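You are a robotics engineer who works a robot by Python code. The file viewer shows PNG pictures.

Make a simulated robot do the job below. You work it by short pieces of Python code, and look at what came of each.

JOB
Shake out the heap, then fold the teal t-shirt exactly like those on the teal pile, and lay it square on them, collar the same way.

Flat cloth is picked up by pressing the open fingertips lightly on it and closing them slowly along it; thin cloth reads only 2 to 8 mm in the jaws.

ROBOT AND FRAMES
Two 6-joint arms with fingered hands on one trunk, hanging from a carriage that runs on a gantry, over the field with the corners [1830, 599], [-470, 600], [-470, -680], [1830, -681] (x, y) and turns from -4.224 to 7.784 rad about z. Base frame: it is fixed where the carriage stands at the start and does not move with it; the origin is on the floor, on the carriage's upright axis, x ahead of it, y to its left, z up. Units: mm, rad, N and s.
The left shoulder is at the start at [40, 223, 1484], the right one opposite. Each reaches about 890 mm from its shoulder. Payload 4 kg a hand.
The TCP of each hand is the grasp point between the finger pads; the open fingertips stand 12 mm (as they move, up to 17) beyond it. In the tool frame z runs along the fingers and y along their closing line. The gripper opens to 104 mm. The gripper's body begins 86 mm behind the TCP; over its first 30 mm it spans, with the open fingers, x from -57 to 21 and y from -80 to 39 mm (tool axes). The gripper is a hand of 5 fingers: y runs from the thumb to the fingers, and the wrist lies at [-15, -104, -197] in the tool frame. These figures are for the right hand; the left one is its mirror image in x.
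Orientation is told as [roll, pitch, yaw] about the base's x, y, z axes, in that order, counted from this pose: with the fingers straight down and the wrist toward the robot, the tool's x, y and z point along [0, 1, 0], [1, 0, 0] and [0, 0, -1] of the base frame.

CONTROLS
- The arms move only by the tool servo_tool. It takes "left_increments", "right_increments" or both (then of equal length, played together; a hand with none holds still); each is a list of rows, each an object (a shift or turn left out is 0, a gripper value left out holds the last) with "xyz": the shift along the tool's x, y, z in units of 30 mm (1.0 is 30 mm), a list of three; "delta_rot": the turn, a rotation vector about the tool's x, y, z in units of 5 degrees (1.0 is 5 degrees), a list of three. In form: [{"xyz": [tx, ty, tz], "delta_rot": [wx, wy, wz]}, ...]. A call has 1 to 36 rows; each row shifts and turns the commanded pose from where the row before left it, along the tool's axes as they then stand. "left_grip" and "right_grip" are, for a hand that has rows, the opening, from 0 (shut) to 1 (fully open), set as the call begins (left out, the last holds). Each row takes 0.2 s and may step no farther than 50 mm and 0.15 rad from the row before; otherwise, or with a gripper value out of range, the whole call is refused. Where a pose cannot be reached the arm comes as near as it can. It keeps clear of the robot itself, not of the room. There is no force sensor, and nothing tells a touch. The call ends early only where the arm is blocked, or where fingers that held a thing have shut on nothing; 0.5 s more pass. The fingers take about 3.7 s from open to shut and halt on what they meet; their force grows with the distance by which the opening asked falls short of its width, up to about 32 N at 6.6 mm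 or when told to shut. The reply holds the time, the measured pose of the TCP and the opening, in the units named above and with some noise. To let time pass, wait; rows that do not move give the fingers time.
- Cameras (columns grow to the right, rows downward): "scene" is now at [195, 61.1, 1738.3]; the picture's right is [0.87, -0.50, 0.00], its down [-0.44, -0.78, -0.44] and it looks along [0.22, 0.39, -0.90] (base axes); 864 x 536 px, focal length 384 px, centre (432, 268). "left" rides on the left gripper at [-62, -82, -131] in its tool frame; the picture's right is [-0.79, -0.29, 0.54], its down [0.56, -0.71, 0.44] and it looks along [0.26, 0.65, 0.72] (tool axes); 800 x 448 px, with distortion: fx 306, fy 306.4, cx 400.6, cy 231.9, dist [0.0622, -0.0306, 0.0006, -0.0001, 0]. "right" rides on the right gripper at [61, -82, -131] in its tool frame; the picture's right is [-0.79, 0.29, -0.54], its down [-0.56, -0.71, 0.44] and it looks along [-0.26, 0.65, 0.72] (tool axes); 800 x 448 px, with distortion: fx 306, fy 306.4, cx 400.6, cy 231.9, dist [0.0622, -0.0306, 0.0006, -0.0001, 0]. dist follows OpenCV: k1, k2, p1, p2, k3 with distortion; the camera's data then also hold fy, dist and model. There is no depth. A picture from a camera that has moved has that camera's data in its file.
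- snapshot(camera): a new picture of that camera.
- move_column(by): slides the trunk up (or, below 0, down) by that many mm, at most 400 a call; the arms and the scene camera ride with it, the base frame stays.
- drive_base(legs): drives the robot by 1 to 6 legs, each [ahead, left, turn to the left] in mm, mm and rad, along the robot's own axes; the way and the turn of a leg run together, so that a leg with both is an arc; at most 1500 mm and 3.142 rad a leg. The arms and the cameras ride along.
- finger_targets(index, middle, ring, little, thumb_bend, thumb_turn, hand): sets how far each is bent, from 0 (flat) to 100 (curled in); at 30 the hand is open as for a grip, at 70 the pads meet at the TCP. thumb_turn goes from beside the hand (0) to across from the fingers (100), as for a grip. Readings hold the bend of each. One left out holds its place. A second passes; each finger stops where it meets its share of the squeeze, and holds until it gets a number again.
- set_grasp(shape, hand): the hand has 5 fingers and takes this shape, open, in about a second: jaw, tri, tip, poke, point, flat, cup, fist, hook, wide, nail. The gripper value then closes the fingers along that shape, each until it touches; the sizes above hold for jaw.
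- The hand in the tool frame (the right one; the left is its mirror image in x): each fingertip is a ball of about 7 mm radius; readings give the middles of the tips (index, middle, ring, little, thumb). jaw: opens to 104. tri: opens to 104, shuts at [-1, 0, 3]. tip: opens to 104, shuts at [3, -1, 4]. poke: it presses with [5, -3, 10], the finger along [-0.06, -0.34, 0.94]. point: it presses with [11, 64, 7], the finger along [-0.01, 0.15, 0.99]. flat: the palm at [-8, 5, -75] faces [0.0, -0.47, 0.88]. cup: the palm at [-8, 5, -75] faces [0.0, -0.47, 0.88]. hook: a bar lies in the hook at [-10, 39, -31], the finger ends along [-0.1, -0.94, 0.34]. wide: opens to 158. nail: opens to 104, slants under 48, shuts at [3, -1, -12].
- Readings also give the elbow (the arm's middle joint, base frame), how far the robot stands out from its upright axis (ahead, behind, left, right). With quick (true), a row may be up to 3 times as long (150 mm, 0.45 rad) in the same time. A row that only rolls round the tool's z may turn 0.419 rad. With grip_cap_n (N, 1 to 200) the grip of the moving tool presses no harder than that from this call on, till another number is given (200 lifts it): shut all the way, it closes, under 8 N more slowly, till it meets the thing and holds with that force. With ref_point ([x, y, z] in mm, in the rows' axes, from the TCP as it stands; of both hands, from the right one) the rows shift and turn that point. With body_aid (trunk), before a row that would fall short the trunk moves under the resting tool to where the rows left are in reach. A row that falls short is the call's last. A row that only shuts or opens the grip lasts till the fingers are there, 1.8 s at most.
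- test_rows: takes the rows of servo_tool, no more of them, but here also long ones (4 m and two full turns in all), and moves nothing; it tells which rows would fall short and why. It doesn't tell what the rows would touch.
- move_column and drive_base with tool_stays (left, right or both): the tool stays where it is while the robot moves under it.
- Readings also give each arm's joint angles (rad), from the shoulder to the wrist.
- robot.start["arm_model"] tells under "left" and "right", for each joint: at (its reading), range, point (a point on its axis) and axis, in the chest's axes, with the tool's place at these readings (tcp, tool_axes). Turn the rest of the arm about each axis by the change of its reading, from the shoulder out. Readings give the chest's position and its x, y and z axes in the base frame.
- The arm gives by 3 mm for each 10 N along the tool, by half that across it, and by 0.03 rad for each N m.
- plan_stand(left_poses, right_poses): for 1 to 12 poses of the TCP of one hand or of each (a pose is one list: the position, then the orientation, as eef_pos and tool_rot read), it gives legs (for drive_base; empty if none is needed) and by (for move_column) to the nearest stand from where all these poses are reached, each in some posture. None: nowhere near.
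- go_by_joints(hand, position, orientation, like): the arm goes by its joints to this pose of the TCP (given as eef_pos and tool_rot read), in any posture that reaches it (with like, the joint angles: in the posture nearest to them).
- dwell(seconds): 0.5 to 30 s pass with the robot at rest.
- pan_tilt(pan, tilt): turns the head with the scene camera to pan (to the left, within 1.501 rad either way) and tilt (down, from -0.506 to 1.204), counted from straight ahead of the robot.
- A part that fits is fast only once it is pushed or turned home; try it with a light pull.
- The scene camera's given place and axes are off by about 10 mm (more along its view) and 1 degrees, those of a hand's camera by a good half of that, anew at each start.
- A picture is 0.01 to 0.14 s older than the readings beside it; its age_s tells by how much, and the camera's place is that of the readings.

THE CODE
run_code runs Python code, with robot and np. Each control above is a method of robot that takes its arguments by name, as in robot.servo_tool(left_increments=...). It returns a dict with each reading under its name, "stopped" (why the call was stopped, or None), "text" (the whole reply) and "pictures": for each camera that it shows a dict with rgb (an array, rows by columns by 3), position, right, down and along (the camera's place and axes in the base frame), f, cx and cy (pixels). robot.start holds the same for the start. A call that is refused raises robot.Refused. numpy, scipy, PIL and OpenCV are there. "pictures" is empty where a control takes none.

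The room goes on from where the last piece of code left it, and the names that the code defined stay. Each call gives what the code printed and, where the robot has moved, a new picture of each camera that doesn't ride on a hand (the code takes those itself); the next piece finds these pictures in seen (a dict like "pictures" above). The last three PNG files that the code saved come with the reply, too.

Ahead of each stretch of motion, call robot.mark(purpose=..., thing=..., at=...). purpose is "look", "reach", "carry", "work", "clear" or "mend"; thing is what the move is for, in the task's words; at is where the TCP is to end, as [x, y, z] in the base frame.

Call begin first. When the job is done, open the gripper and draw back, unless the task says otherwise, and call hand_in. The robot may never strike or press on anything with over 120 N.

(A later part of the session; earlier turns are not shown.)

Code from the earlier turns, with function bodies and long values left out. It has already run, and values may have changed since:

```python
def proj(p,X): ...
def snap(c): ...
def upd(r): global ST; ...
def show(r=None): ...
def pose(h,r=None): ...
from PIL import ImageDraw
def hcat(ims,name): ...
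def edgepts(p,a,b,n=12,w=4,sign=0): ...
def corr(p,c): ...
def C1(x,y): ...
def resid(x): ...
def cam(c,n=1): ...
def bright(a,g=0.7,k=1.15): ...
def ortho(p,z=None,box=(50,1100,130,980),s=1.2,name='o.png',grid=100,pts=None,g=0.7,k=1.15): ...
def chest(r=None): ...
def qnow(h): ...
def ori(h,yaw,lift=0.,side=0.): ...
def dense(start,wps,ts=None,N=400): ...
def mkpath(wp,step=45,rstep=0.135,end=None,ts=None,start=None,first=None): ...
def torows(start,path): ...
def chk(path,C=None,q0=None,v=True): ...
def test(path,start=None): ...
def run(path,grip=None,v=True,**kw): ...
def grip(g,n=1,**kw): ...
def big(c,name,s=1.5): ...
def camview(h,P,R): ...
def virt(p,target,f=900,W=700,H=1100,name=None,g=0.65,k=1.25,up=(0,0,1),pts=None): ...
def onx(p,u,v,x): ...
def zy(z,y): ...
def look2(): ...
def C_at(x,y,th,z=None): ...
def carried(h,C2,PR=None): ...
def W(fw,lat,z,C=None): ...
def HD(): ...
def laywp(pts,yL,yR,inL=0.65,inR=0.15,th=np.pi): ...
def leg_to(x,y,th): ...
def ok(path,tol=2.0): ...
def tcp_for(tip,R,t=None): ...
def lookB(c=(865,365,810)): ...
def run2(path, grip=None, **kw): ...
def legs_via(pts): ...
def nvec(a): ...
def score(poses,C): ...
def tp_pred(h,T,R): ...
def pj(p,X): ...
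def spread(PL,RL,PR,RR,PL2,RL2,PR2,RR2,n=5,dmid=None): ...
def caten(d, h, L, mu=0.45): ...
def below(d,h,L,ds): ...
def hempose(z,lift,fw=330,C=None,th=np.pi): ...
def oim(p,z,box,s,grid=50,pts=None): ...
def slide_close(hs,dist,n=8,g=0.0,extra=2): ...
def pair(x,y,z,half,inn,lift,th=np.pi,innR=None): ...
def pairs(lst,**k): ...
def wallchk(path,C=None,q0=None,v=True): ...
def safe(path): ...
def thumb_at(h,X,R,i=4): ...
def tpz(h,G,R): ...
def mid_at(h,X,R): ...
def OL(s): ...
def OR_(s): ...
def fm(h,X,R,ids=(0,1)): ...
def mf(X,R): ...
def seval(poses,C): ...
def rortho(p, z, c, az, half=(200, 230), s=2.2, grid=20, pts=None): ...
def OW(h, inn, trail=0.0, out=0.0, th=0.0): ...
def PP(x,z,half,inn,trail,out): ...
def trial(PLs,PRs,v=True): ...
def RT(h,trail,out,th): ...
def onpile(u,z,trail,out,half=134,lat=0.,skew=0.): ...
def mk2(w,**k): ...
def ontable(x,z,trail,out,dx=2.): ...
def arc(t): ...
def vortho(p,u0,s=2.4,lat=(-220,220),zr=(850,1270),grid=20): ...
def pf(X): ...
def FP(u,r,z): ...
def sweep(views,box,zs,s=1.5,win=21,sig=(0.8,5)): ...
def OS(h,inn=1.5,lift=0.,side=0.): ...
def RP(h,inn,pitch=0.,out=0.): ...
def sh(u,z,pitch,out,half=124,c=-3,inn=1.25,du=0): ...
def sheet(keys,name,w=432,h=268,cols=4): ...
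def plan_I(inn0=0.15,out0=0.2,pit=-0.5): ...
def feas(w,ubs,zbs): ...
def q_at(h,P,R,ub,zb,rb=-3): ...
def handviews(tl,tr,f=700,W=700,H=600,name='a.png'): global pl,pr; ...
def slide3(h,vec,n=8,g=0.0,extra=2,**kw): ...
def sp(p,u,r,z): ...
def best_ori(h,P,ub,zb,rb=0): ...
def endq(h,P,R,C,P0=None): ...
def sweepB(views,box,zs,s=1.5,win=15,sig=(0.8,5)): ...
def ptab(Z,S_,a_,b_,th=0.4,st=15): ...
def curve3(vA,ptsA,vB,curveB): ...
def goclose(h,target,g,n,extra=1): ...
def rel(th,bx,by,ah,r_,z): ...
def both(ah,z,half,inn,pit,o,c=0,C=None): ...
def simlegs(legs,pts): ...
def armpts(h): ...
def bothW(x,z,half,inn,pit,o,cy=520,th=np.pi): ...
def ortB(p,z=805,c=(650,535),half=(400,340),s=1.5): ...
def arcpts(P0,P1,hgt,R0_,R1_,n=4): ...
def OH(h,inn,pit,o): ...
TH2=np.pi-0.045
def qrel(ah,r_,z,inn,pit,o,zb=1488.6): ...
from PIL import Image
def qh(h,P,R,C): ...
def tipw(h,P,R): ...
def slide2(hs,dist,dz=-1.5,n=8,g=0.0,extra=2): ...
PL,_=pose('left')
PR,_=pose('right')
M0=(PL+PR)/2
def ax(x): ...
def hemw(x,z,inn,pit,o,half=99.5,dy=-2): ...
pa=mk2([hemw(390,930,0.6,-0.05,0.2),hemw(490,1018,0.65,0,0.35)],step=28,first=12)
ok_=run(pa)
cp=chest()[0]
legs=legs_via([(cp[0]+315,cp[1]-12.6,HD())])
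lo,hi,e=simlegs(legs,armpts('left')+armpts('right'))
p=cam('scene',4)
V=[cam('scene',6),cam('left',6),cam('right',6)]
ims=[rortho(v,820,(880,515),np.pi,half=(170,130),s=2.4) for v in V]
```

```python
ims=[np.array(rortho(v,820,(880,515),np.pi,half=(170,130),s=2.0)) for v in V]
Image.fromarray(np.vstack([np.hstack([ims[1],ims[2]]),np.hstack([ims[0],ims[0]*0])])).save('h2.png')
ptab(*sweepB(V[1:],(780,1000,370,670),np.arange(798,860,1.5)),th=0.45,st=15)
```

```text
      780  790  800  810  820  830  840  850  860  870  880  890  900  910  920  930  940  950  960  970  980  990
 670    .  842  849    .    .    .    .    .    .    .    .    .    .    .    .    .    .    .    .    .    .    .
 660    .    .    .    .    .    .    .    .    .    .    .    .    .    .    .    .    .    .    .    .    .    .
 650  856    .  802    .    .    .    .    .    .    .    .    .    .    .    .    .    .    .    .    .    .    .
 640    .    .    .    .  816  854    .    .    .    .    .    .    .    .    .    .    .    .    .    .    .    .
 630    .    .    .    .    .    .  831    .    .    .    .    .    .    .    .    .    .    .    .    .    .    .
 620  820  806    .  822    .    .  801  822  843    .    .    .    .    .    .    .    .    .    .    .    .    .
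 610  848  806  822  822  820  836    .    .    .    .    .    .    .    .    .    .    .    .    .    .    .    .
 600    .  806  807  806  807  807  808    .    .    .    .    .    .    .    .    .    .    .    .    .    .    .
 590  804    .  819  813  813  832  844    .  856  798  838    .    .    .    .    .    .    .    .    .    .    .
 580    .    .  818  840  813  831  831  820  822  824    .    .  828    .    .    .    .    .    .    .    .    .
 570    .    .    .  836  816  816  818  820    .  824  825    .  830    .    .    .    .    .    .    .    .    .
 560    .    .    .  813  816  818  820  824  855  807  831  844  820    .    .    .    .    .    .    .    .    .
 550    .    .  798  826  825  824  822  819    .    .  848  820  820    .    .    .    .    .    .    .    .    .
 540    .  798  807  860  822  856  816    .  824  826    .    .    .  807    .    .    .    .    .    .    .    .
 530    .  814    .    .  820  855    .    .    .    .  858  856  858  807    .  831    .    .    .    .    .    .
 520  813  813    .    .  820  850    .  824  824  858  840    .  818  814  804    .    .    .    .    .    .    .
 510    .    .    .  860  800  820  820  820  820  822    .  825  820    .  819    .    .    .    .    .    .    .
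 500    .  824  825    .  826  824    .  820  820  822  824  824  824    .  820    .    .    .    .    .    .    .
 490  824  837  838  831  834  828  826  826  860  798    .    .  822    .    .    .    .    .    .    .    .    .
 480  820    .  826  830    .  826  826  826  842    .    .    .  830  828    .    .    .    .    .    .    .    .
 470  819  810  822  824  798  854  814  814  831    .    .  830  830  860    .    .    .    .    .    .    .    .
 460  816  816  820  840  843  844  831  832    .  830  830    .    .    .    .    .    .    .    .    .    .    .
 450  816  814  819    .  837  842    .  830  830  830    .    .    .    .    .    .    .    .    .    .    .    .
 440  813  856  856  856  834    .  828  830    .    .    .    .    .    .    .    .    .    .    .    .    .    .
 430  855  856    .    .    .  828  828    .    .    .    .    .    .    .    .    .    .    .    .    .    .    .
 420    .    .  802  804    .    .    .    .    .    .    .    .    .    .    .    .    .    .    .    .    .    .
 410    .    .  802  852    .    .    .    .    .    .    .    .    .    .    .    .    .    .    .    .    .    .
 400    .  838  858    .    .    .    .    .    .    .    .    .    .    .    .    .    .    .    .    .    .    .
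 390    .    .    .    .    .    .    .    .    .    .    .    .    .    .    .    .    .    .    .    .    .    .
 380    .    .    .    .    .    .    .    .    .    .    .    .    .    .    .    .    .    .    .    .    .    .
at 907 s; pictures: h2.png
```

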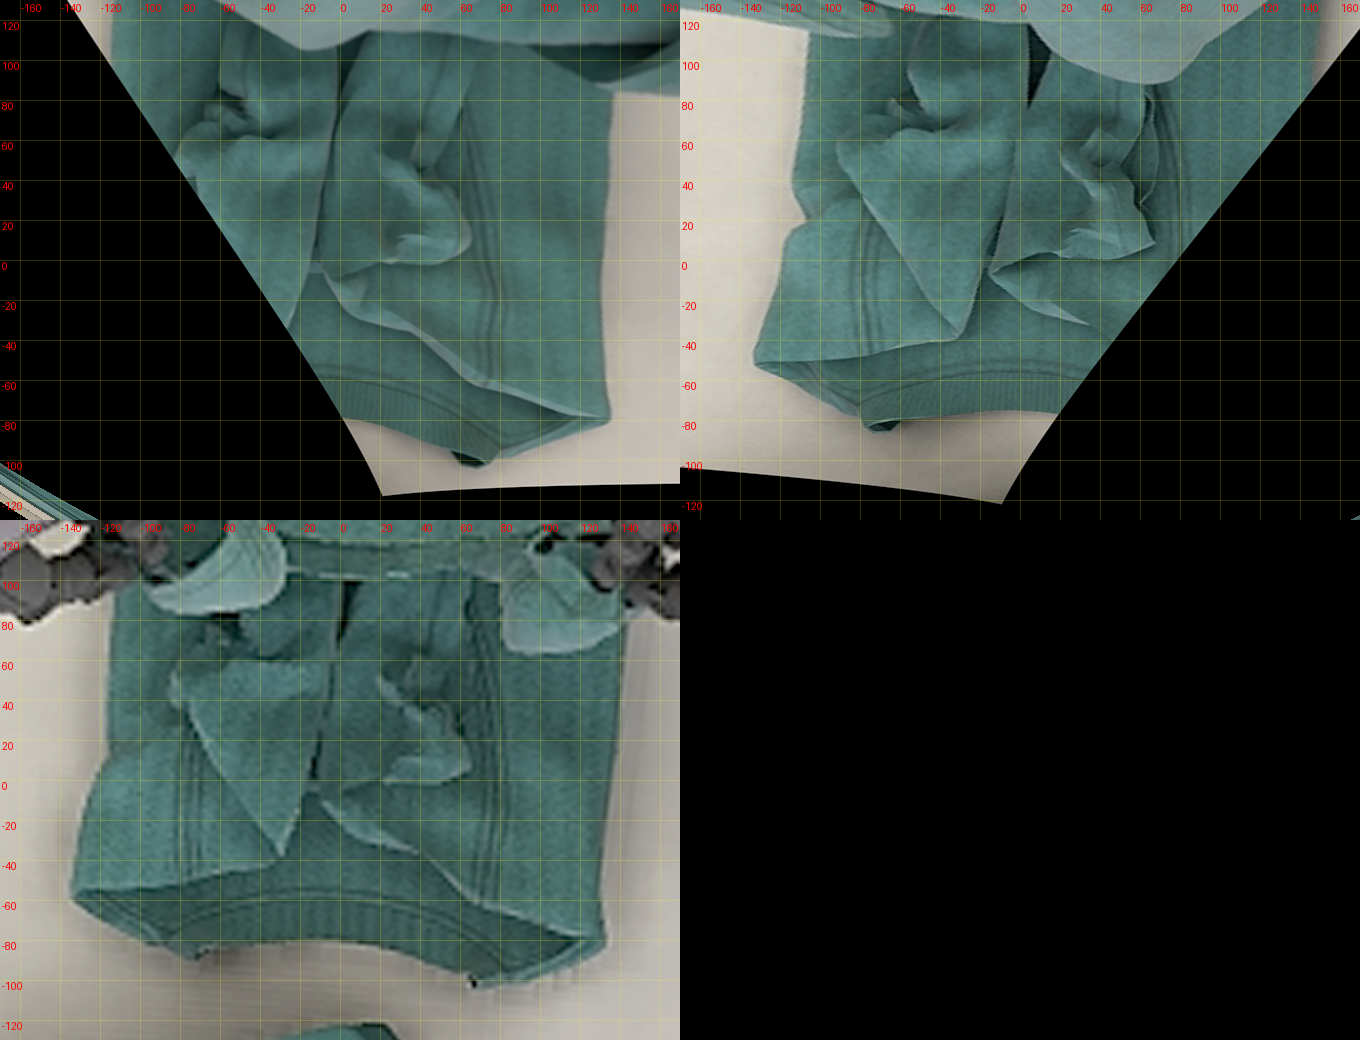

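```python
def hem2(x,z,inn,pit,o,cy,sk,half=99.5):
    th=np.pi-sk; c=np.array([x,cy,z]); rv=np.array([np.sin(th),-np.cos(th),0])
    return (c-half*rv,OW('left',inn,pit,o,th)),(c+half*rv,OW('right',inn,pit,o,th))
w=[hem2(868,935,0.65,0.1,0.3,522,0.06),hem2(905,868,0.65,0.18,0.25,518,0.08),hem2(922,838,0.65,0.2,0.22,517,0.09)]
print(w[-1][0][0],w[-1][1][0])
pa=mk2(w,step=24,first=12,end=8); safe(pa)
robot.mark(purpose="work",thing="teal t-shirt (lay hem on the shoulders)",at=w[-1][1][0].tolist())
run(pa)
p=cam('scene',4); rortho(p,820,(820,525),np.pi,half=(200,220),s=2.4).save('o.png')
ims=[virt(cam(h,3),pose(h)[0]+[0,0,-10],f=520,W=700,H=700)['im'] for h in ('left','right')]
hcat(ims,'h.png')
```

```text
[913.057 417.903 838.   ] [930.943 616.097 838.   ]
left 11 rows; worst 0.0 jump 0.09 margin 0.24 bad [] q [-0.52 -0.1   1.75  0.91 -0.74 -1.31]
right 11 rows; worst 0.0 jump 0.08 margin 0.22 bad [] q [-0.56 -0.16  1.76  0.86 -0.67 -1.3 ]
left elbow y max 342 wrist y max 292 tcp y max 429 q1 min -0.16
right elbow y max 679 wrist y max 762 tcp y max 628 q1 min -0.18
left at [912.9 418.1 838. ] err [-0.2  0.2  0. ] 0.002 gap 0.0 t 909.5
right at [931.  616.3 837.8] err [ 0.1  0.2 -0.2] 0.004 gap 0.0 t 909.5
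at 910 s; pictures: scene, o.png, h.png
```

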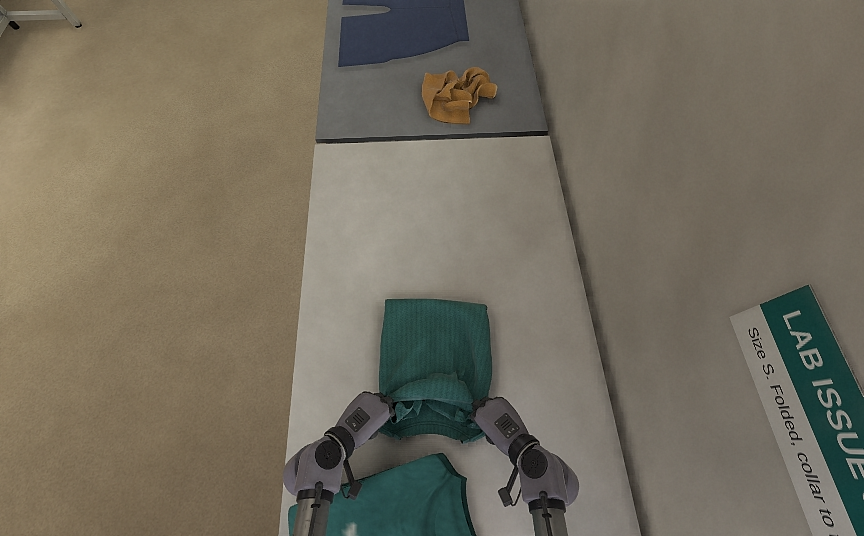

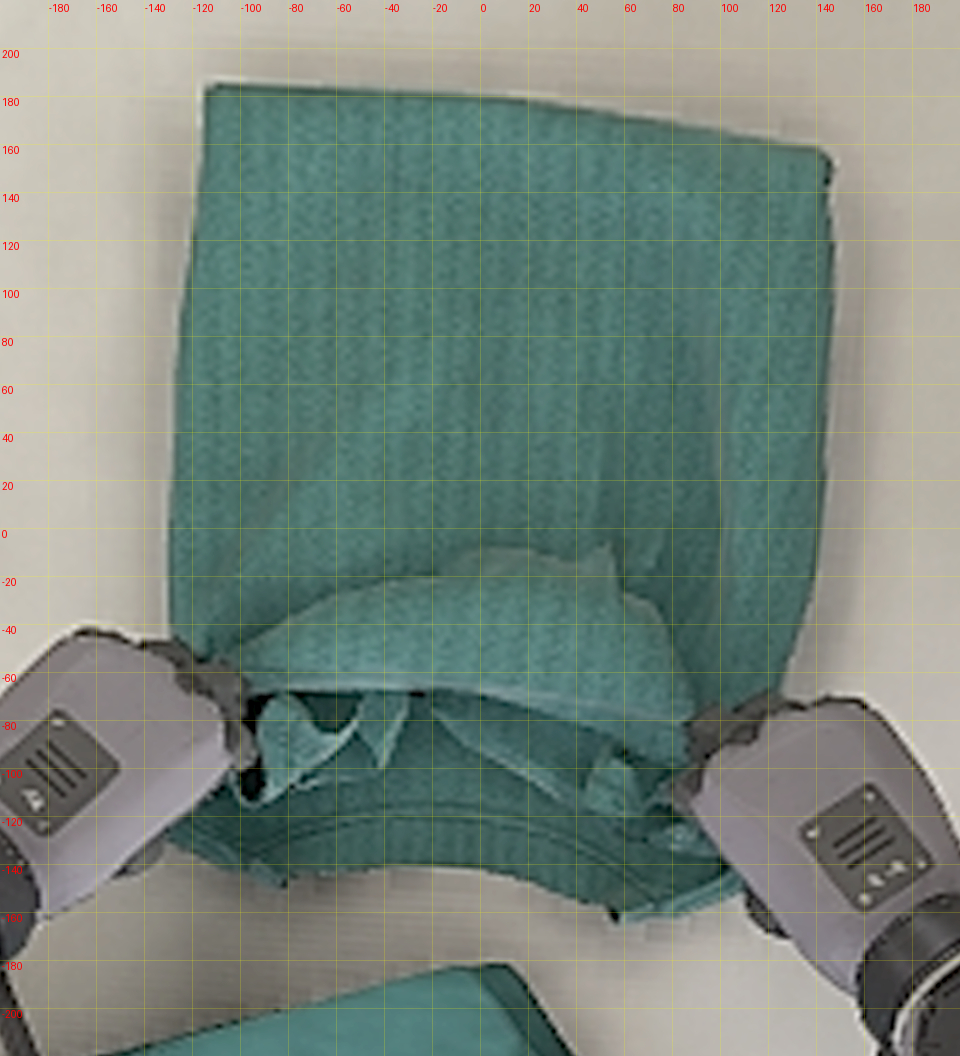

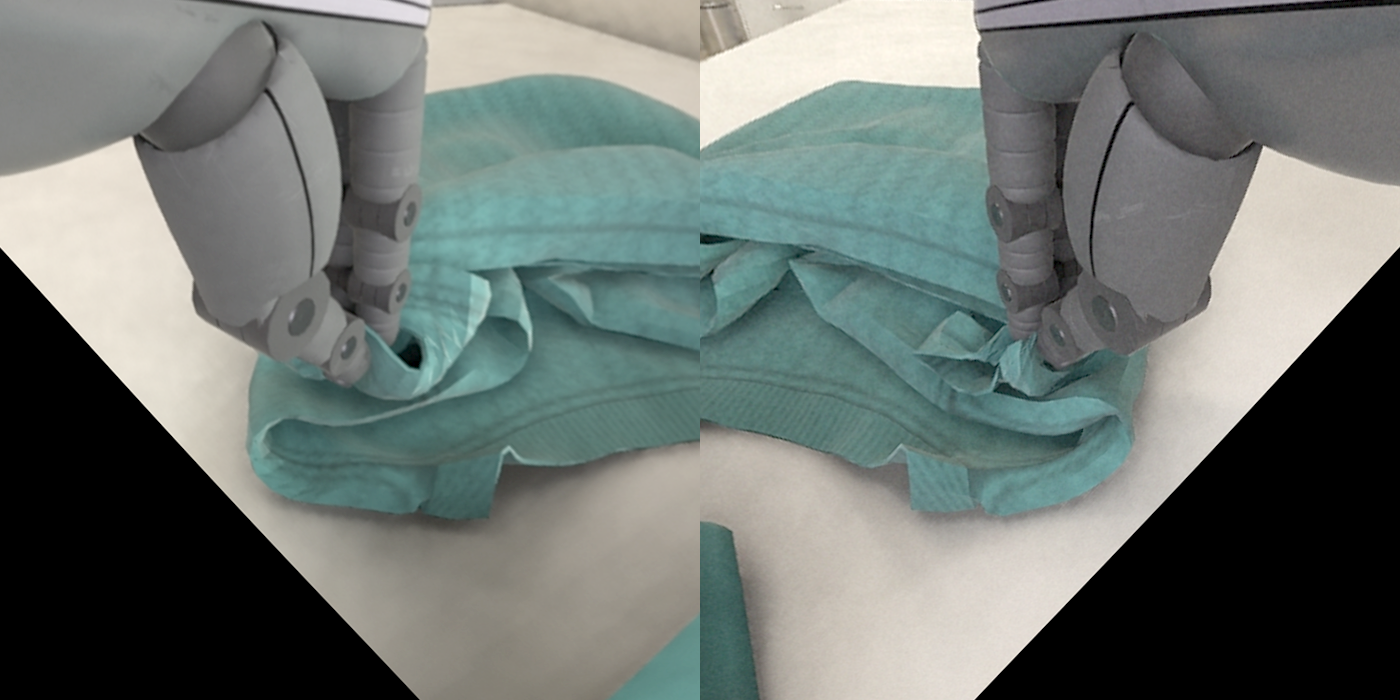

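```python
V=[cam('scene',6),cam('left',8),cam('right',8)]
a=virt(V[1],[880,540,835],f=600,W=1300,H=560)['im']; b=virt(V[2],[880,495,835],f=600,W=1300,H=560)['im']
Image.fromarray(np.vstack([np.array(a),np.array(b)])).save('h2.png')
virt(V[0],[820,525,820],f=2400,W=1000,H=1000,up=(-1,0,0),name='s.png')
print(V[1]['position'],V[2]['position'])
```

```text
[1035.759  381.159  941.184] [1058.231  632.019  945.054]
at 910 s; pictures: h2.png, s.png
```

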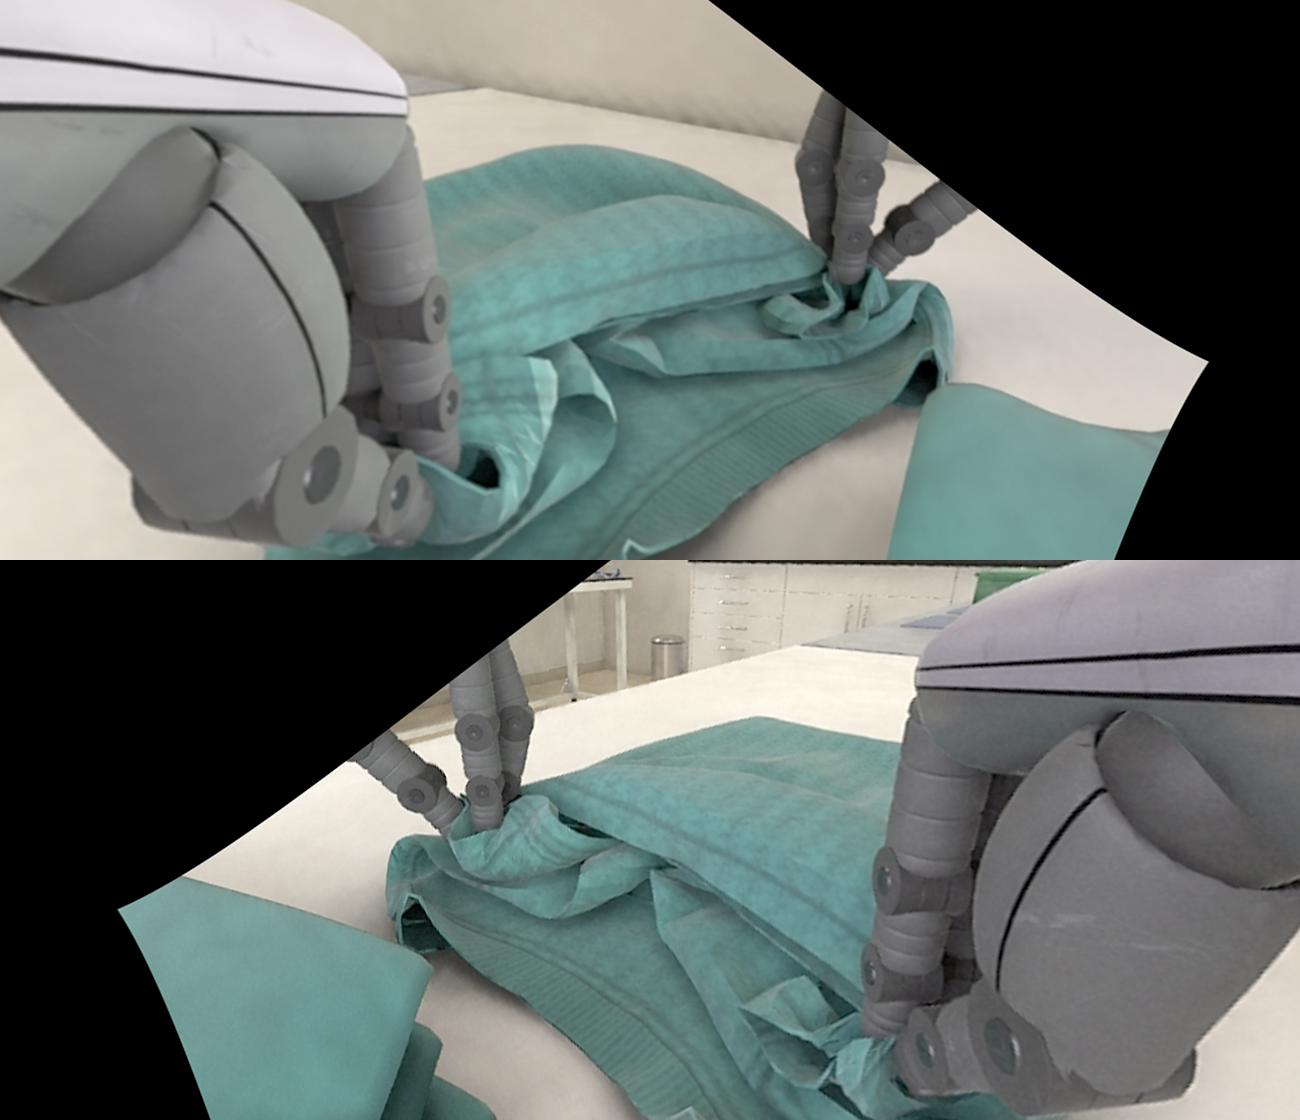

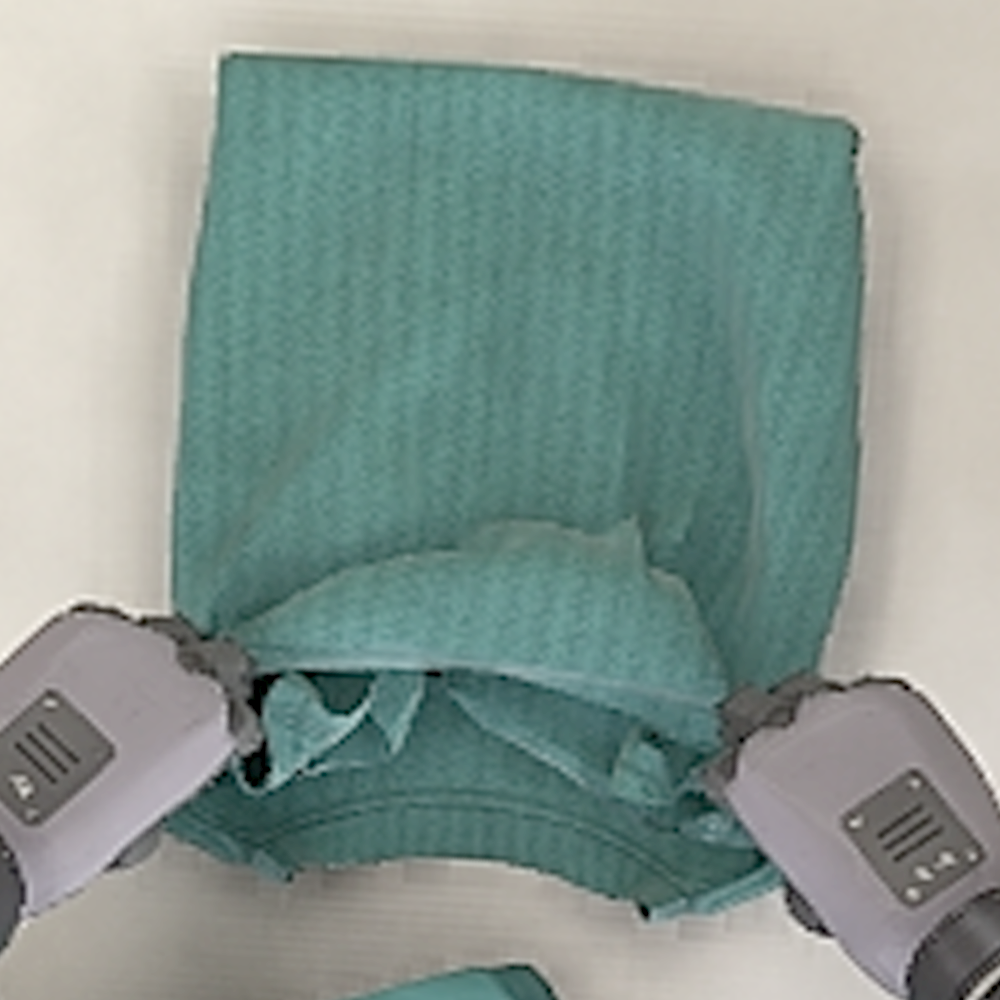

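```python
w=[hem2(936,853,0.65,0.2,0.22,516.5,0.08,102),hem2(949,852,0.65,0.2,0.22,516,0.07,104)]
pa=mk2(w,step=10); safe(pa)
robot.mark(purpose="work",thing="teal t-shirt (lay hem on the shoulders)",at=w[-1][1][0].tolist())
run(pa)
def look3(tgt=(880,517,835),top=(820,525,820)):
    global V
    V=[cam('scene',6),cam('left',6),cam('right',6)]
    a=virt(V[1],np.array(tgt)+[0,22,0],f=600,W=1300,H=560)['im']; b=virt(V[2],np.array(tgt)-[0,22,0],f=600,W=1300,H=560)['im']
    Image.fromarray(np.vstack([np.array(a),np.array(b)])).save('h2.png')
    rortho(V[0],top[2],top[:2],np.pi,half=(200,220),s=2.4).save('o.png')
look3((905,517,835))
```

```text
left 4 rows; worst 0.1 jump 0.04 margin 0.3 bad [] q [-0.62 -0.1   1.85  0.91 -0.73 -1.31]
right 4 rows; worst 0.1 jump 0.04 margin 0.24 bad [] q [-0.64 -0.15  1.85  0.88 -0.7  -1.32]
left elbow y max 317 wrist y max 292 tcp y max 417 q1 min -0.1
right elbow y max 675 wrist y max 728 tcp y max 620 q1 min -0.16
left at [942.1 411.8 852.1] err [ 0.4 -0.5  0.1] 0.001 gap 0.0 t 910.8
right at [956.2 619.4 851.9] err [-0.1 -0.3 -0.1] 0.008 gap 0.0 t 910.8
at 911 s; pictures: scene, h2.png, o.png
```

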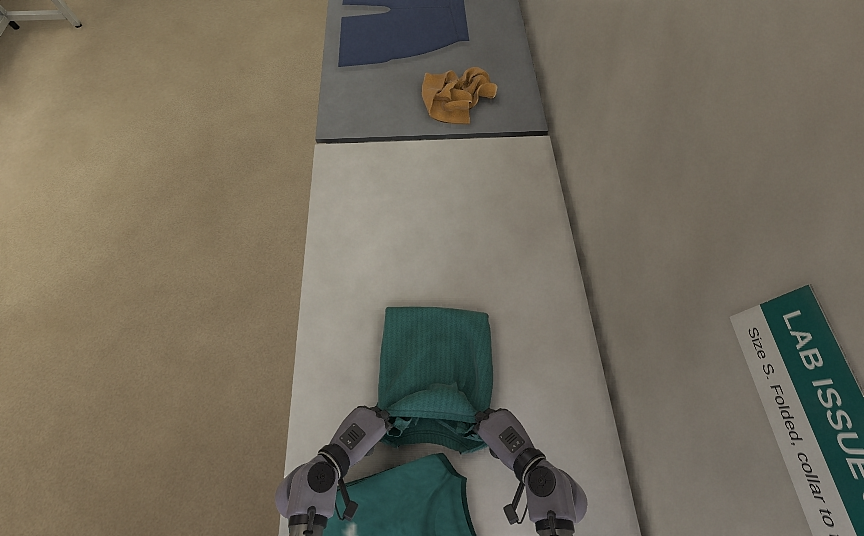

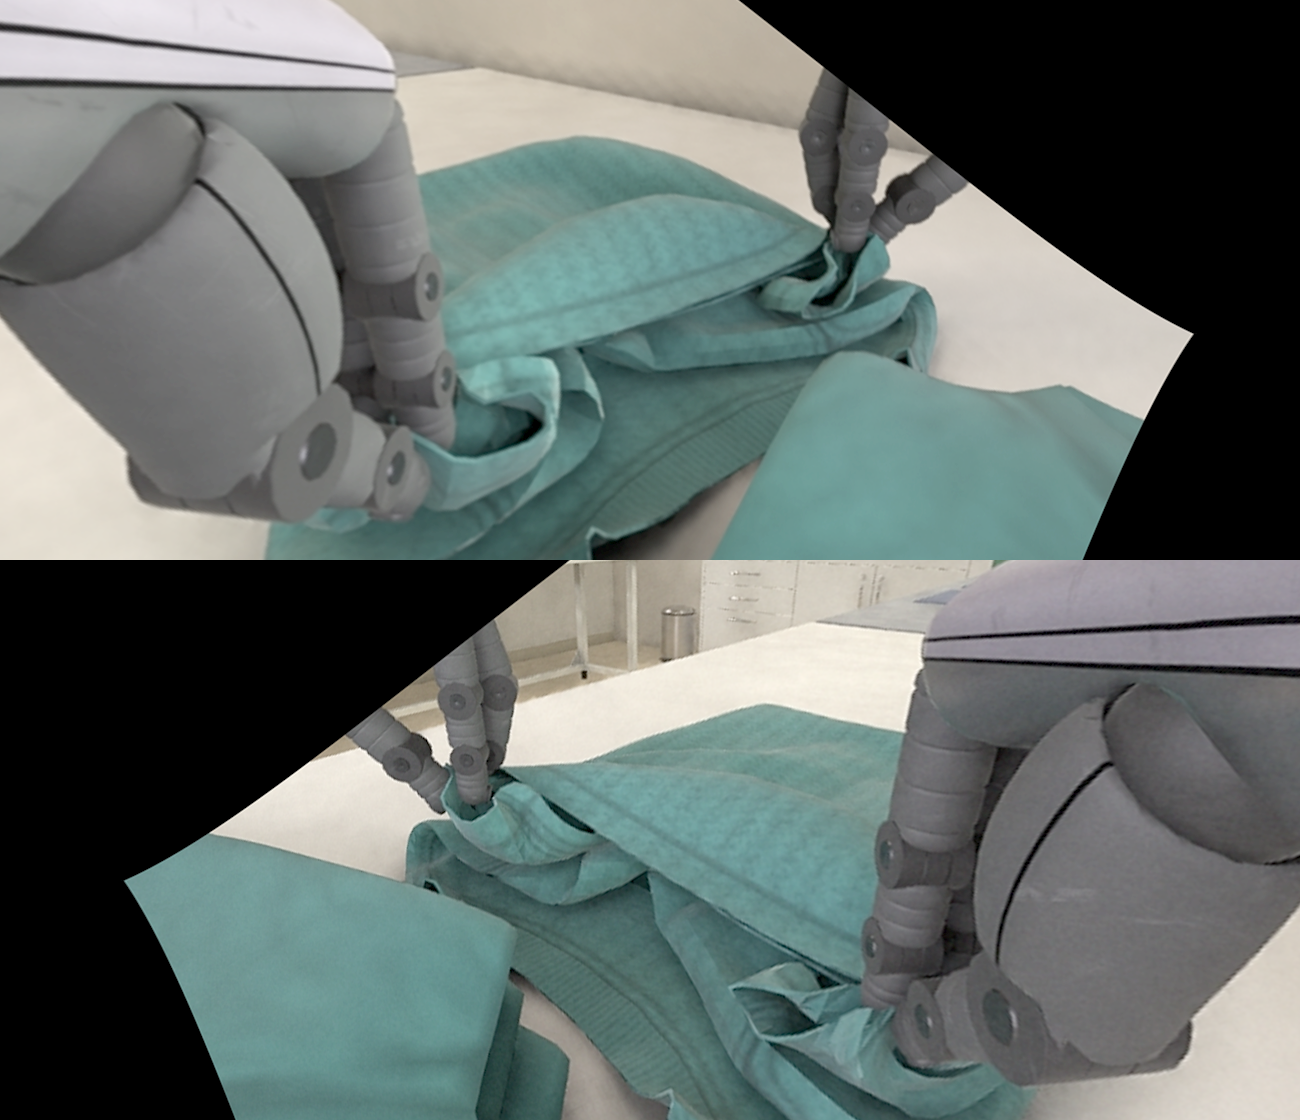

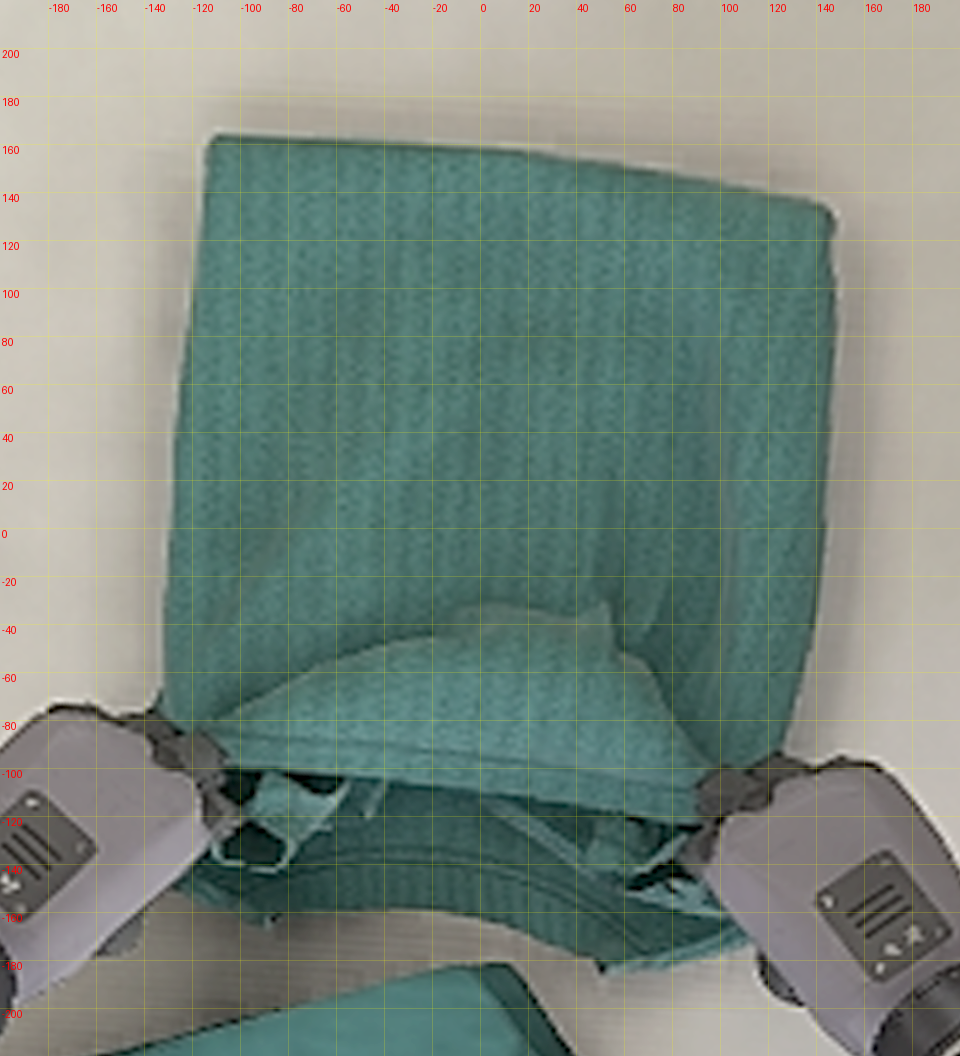

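```python
tg=np.array([905,517,835.])
vl=virt(V[1],[760,600,830],f=1100,W=1300,H=500); vr=virt(V[2],[760,460,830],f=1100,W=1300,H=500)
def mark(v,pts,col=(255,0,0)):
    im=v['im'].copy(); d=ImageDraw.Draw(im)
    for P in pts:
        u,w=proj(v,np.array([P],float))[0]; d.ellipse([u-2,w-2,u+2,w+2],fill=col)
    return im
print(vl.keys())
gl=[[x,y,z] for x,y in [(686,668),(740,671),(800,669),(860,665)] for z in range(800,881,10)]
gr=[[x,y,z] for x,y in [(657,412),(720,405),(790,397),(662,535)] for z in range(800,881,10)]
Image.fromarray(np.vstack([np.array(mark(vl,gl)),np.array(mark(vr,gr))])).save('h2.png')
```

```text
dict_keys(['position', 'right', 'down', 'along', 'f', 'cx', 'cy', 'rgb', 'im'])
at 911 s; pictures: h2.png
```

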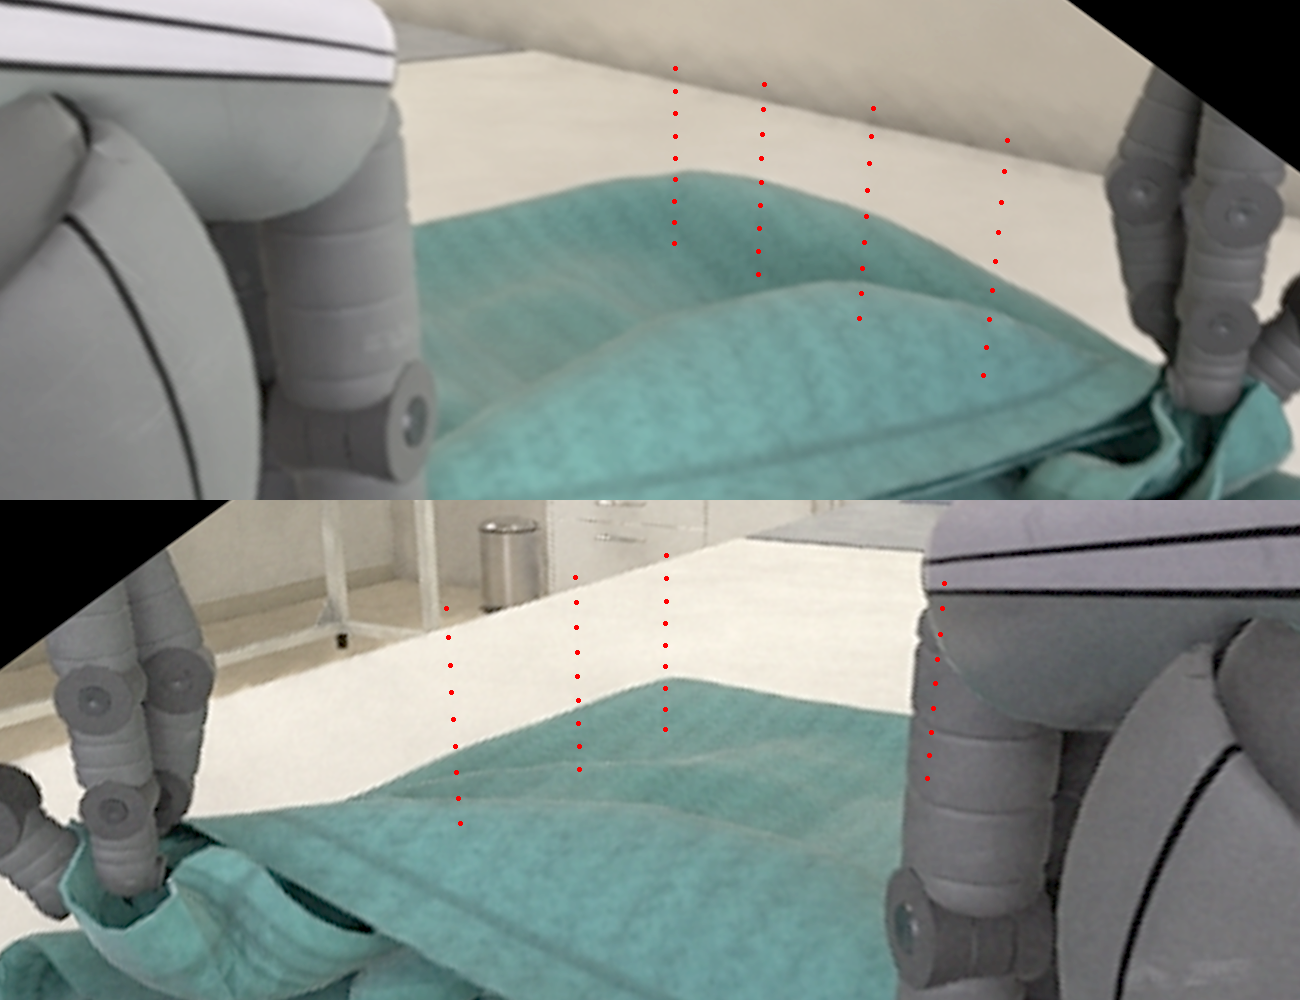

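```python
w=[hem2(948,836,0.65,0.15,0.2,516,0.07,104)]
pa=mk2(w,step=8); safe(pa)
robot.mark(purpose="clear",thing="teal t-shirt (let the hem go)",at=w[-1][1][0].tolist())
run(pa)
slide2(('left','right'),-14,dz=0,n=6,g=0.28,extra=1)
look3((925,517,835))
```

```text
left 3 rows; worst 0.1 jump 0.03 margin 0.29 bad [] q [-0.58 -0.11  1.79  0.84 -0.73 -1.26]
right 3 rows; worst 0.1 jump 0.02 margin 0.24 bad [] q [-0.6  -0.16  1.79  0.81 -0.7  -1.26]
left elbow y max 320 wrist y max 293 tcp y max 412 q1 min -0.11
right elbow y max 673 wrist y max 727 tcp y max 620 q1 min -0.16
left at [940.  412.5 835.6] err [-0.7  0.2 -0.4] 0.005 gap 0.0 t 912.0
right at [955.  619.5 836.6] err [-0.3 -0.2  0.6] 0.007 gap 0.0 t 912.0
left gap 30.4 pos [950.3, 403.2, 836.1] bend [59.0, 59.0, 59.0, 59.0, 58.0, 100.0] t 914.2 None [[938.7, 423.5, 838.1], [927.2, 410.9, 837.1], [966.0, 388.6, 828.2]]
right gap 30.1 pos [967.0, 627.2, 836.0] bend [59.0, 58.0, 59.0, 59.0, 59.0, 100.0] t 914.2 None [[952.3, 609.2, 837.8], [943.1, 622.5, 836.5], [984.5, 639.3, 827.3]]
at 914 s; pictures: scene, h2.png, o.png
```

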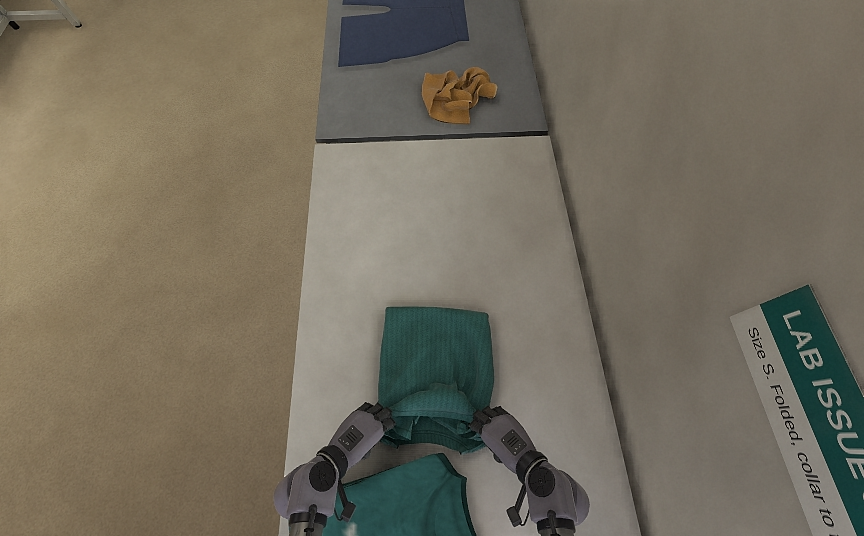

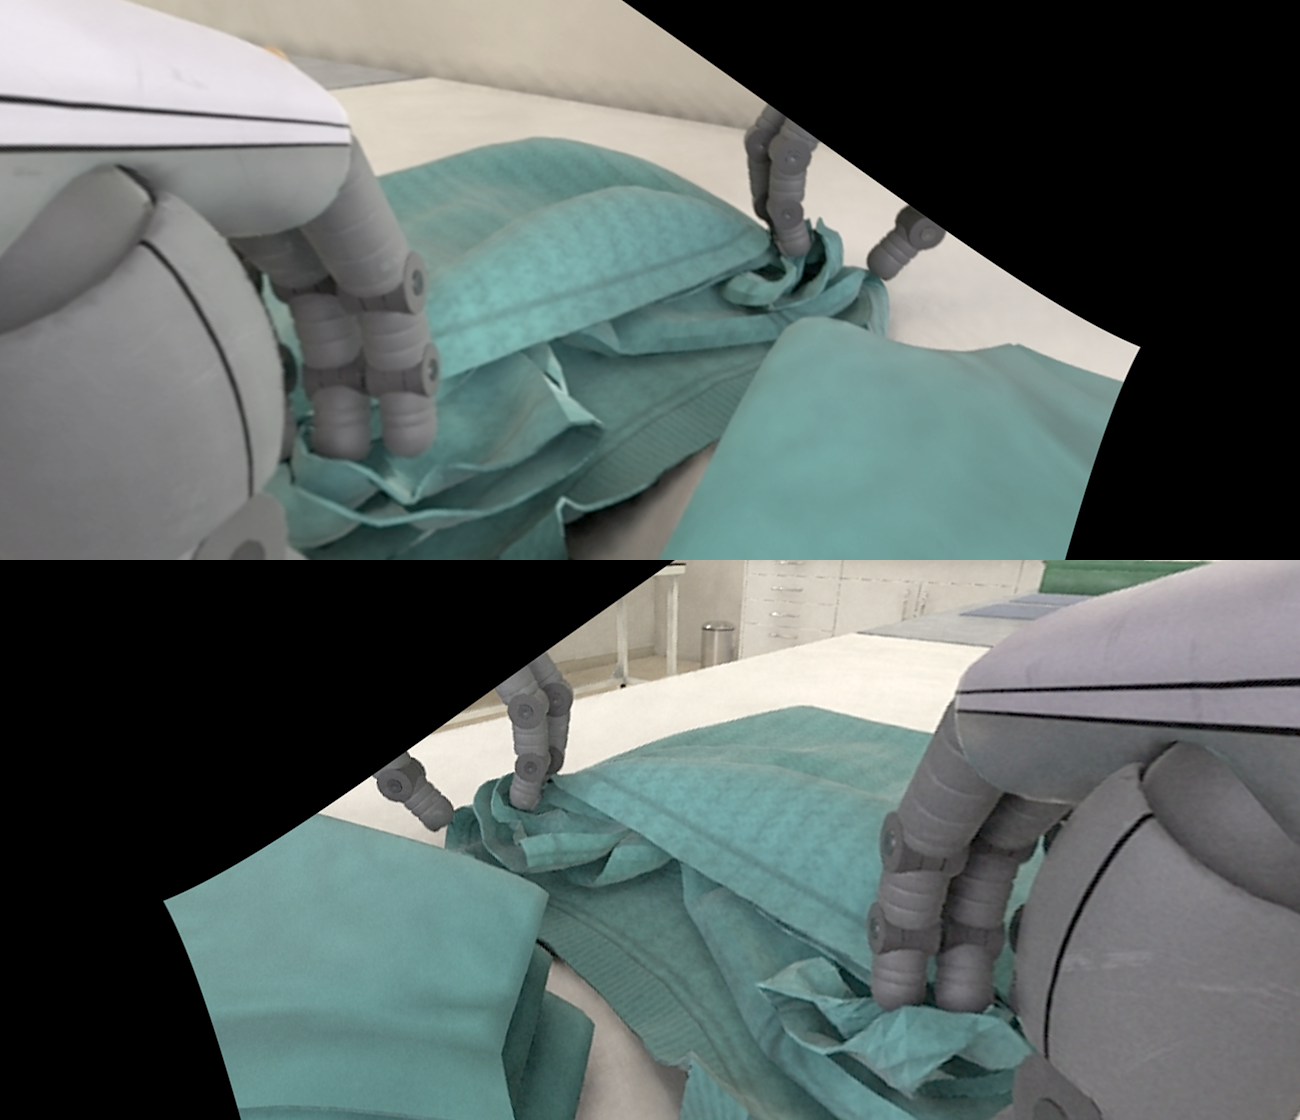

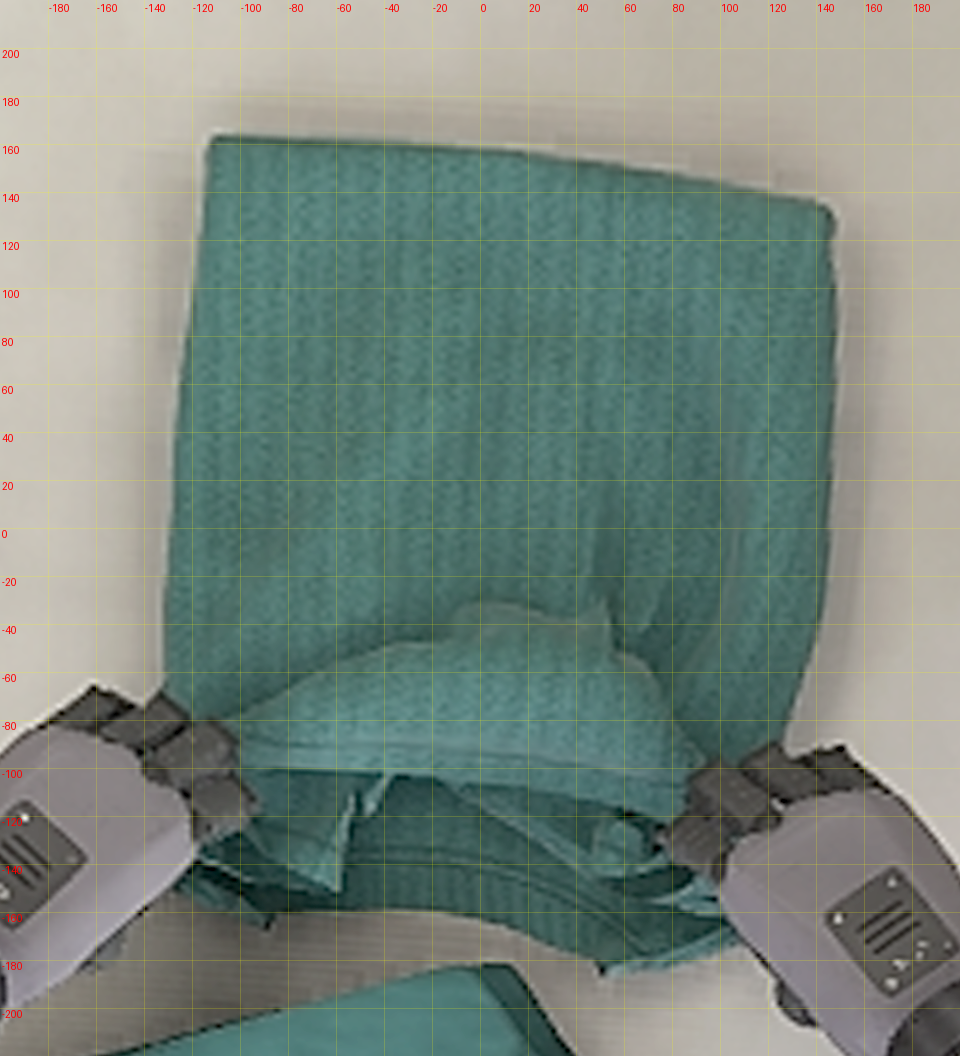

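```python
w=[hem2(958,862,0.65,0.1,0.2,515,0.07,113),hem2(948,885,0.65,0.0,0.22,515,0.07,120)]
pa=mk2(w,step=16); safe(pa)
robot.mark(purpose="reach",thing="teal t-shirt (corners of the open end)",at=[950,640,815])
run2(pa,grip={'left':0.56,'right':0.56})
look3((925,517,825))
ims=[rortho(v,825,(920,515),np.pi,half=(170,110),s=2.6) for v in V[1:]]
Image.fromarray(np.vstack([np.array(i) for i in ims])).save('h3.png')
```

```text
left 4 rows; worst 0.0 jump 0.1 margin 0.29 bad [] q [-0.59 -0.1   1.98  0.66 -0.97 -0.95]
right 4 rows; worst 0.0 jump 0.1 margin 0.23 bad [] q [-0.61 -0.16  1.99  0.61 -0.95 -0.96]
left elbow y max 319 wrist y max 283 tcp y max 403 q1 min -0.11
right elbow y max 674 wrist y max 746 tcp y max 635 q1 min -0.17
right hand would fall short: row 3 (row 3: the arm would meet the robot's body; short by 10.0 mm and 0.035 rad; another posture of the arm reaches the last pose; with body_aid the robot looks for a place from which the rows are in reach)
left fingertips at the last pose, as now bent (base frame): [[928.0, 415.0, 885.0], [917.0, 403.0, 882.0], [905.0, 389.0, 883.0], [891.0, 372.0, 891.0], [957.0, 381.0, 879.0]]
right fingertips at the last pose, as now bent (base frame): [[942.0, 617.0, 885.0], [
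Traceback (most recent call last):
  File "code354", line 2, in <module>
    pa=mk2(w,step=16); safe(pa)
                       ~~~~^^^^
  File "code141", line 10, in safe
    chk(path); w,o=wallchk(path); ok(path)
                                  ~~^^^^^^
  File "code70", line 5, in ok
    if 'every row is in reach' not in r['text']: print(r['text'][:500]);raise RuntimeError('not in reach')
                                                                        ^^^^^^^^^^^^^^^^^^^^^^^^^^^^^^^^^^
RuntimeError: not in reach
at 914 s; pictures: scene
```

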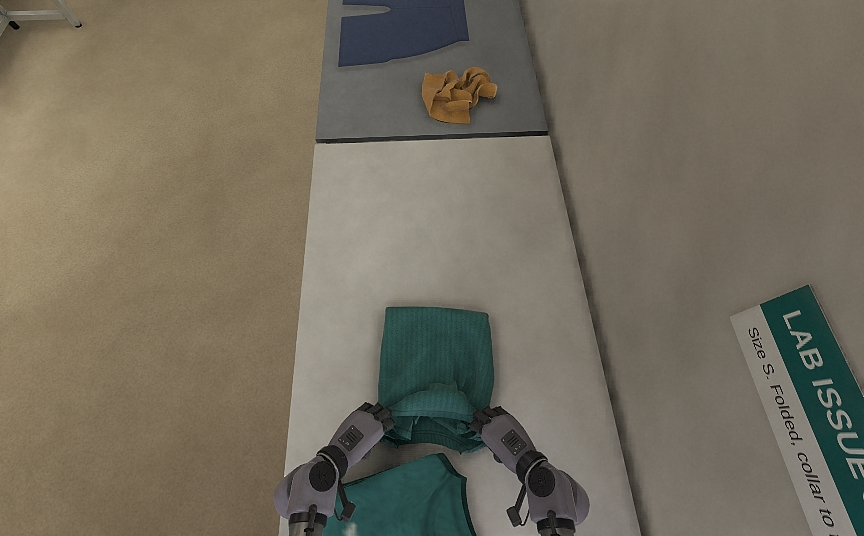

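```python
w=[hem2(956,862,0.68,0.1,0.27,515,0.06,113),hem2(946,882,0.7,0.0,0.32,515,0.05,118)]
pa=mk2(w,step=16); safe(pa)
robot.mark(purpose="reach",thing="teal t-shirt (corners of the open end)",at=[950,640,815])
run2(pa,grip={'left':0.56,'right':0.56})
cp=chest()[0]; legs=legs_via([(cp[0]+120,500,HD())]); print(legs)
assert abs(legs[0][0]+120)<3 and abs(legs[0][1])<15
r=upd(robot.drive_base(legs=legs,tool_stays='both')); show(); print(r.get('stopped'))
look3((925,517,825))
ims=[rortho(v,825,(920,515),np.pi,half=(170,110),s=2.6) for v in V[1:]]
Image.fromarray(np.vstack([np.array(i) for i in ims])).save('h3.png')
```

```text
left 4 rows; worst 0.0 jump 0.09 margin 0.33 bad [] q [-0.58 -0.01  1.94  0.86 -0.95 -0.99]
right 4 rows; worst 0.0 jump 0.09 margin 0.28 bad [] q [-0.57 -0.06  1.94  0.82 -0.97 -1.  ]
left elbow y max 305 wrist y max 277 tcp y max 403 q1 min -0.07
right elbow y max 707 wrist y max 766 tcp y max 633 q1 min -0.12
left at [940.8 396.8 882. ] err [ 0.7 -0.3  0. ] 0.003 gap 57.7 t 915.5
right at [951.8 633.4 882.6] err [-0.1  0.5  0.6] 0.005 gap 57.0 t 915.5
[[-120.36768913727384, 4.447405058301576, 0.0]]
time_s 918.8; left_eef_pos [944.3, 396.7, 882.0]; left_tool_rot [-0.244, -0.204, 2.419]; left_finger_gap 57.7; right_eef_pos [956.3, 633.1, 882.5]; right_tool_rot [0.25, -0.206, -2.52]; right_finger_gap 57.0; robot x, y, heading [1306.7, 498.2, 3.09]; chest position [1305.9, 499.8, 1488.6]; trunk travel left (down, up) [-662.0, 138.0]; 
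None
at 919 s; pictures: scene, h2.png, o.png, h3.png
```

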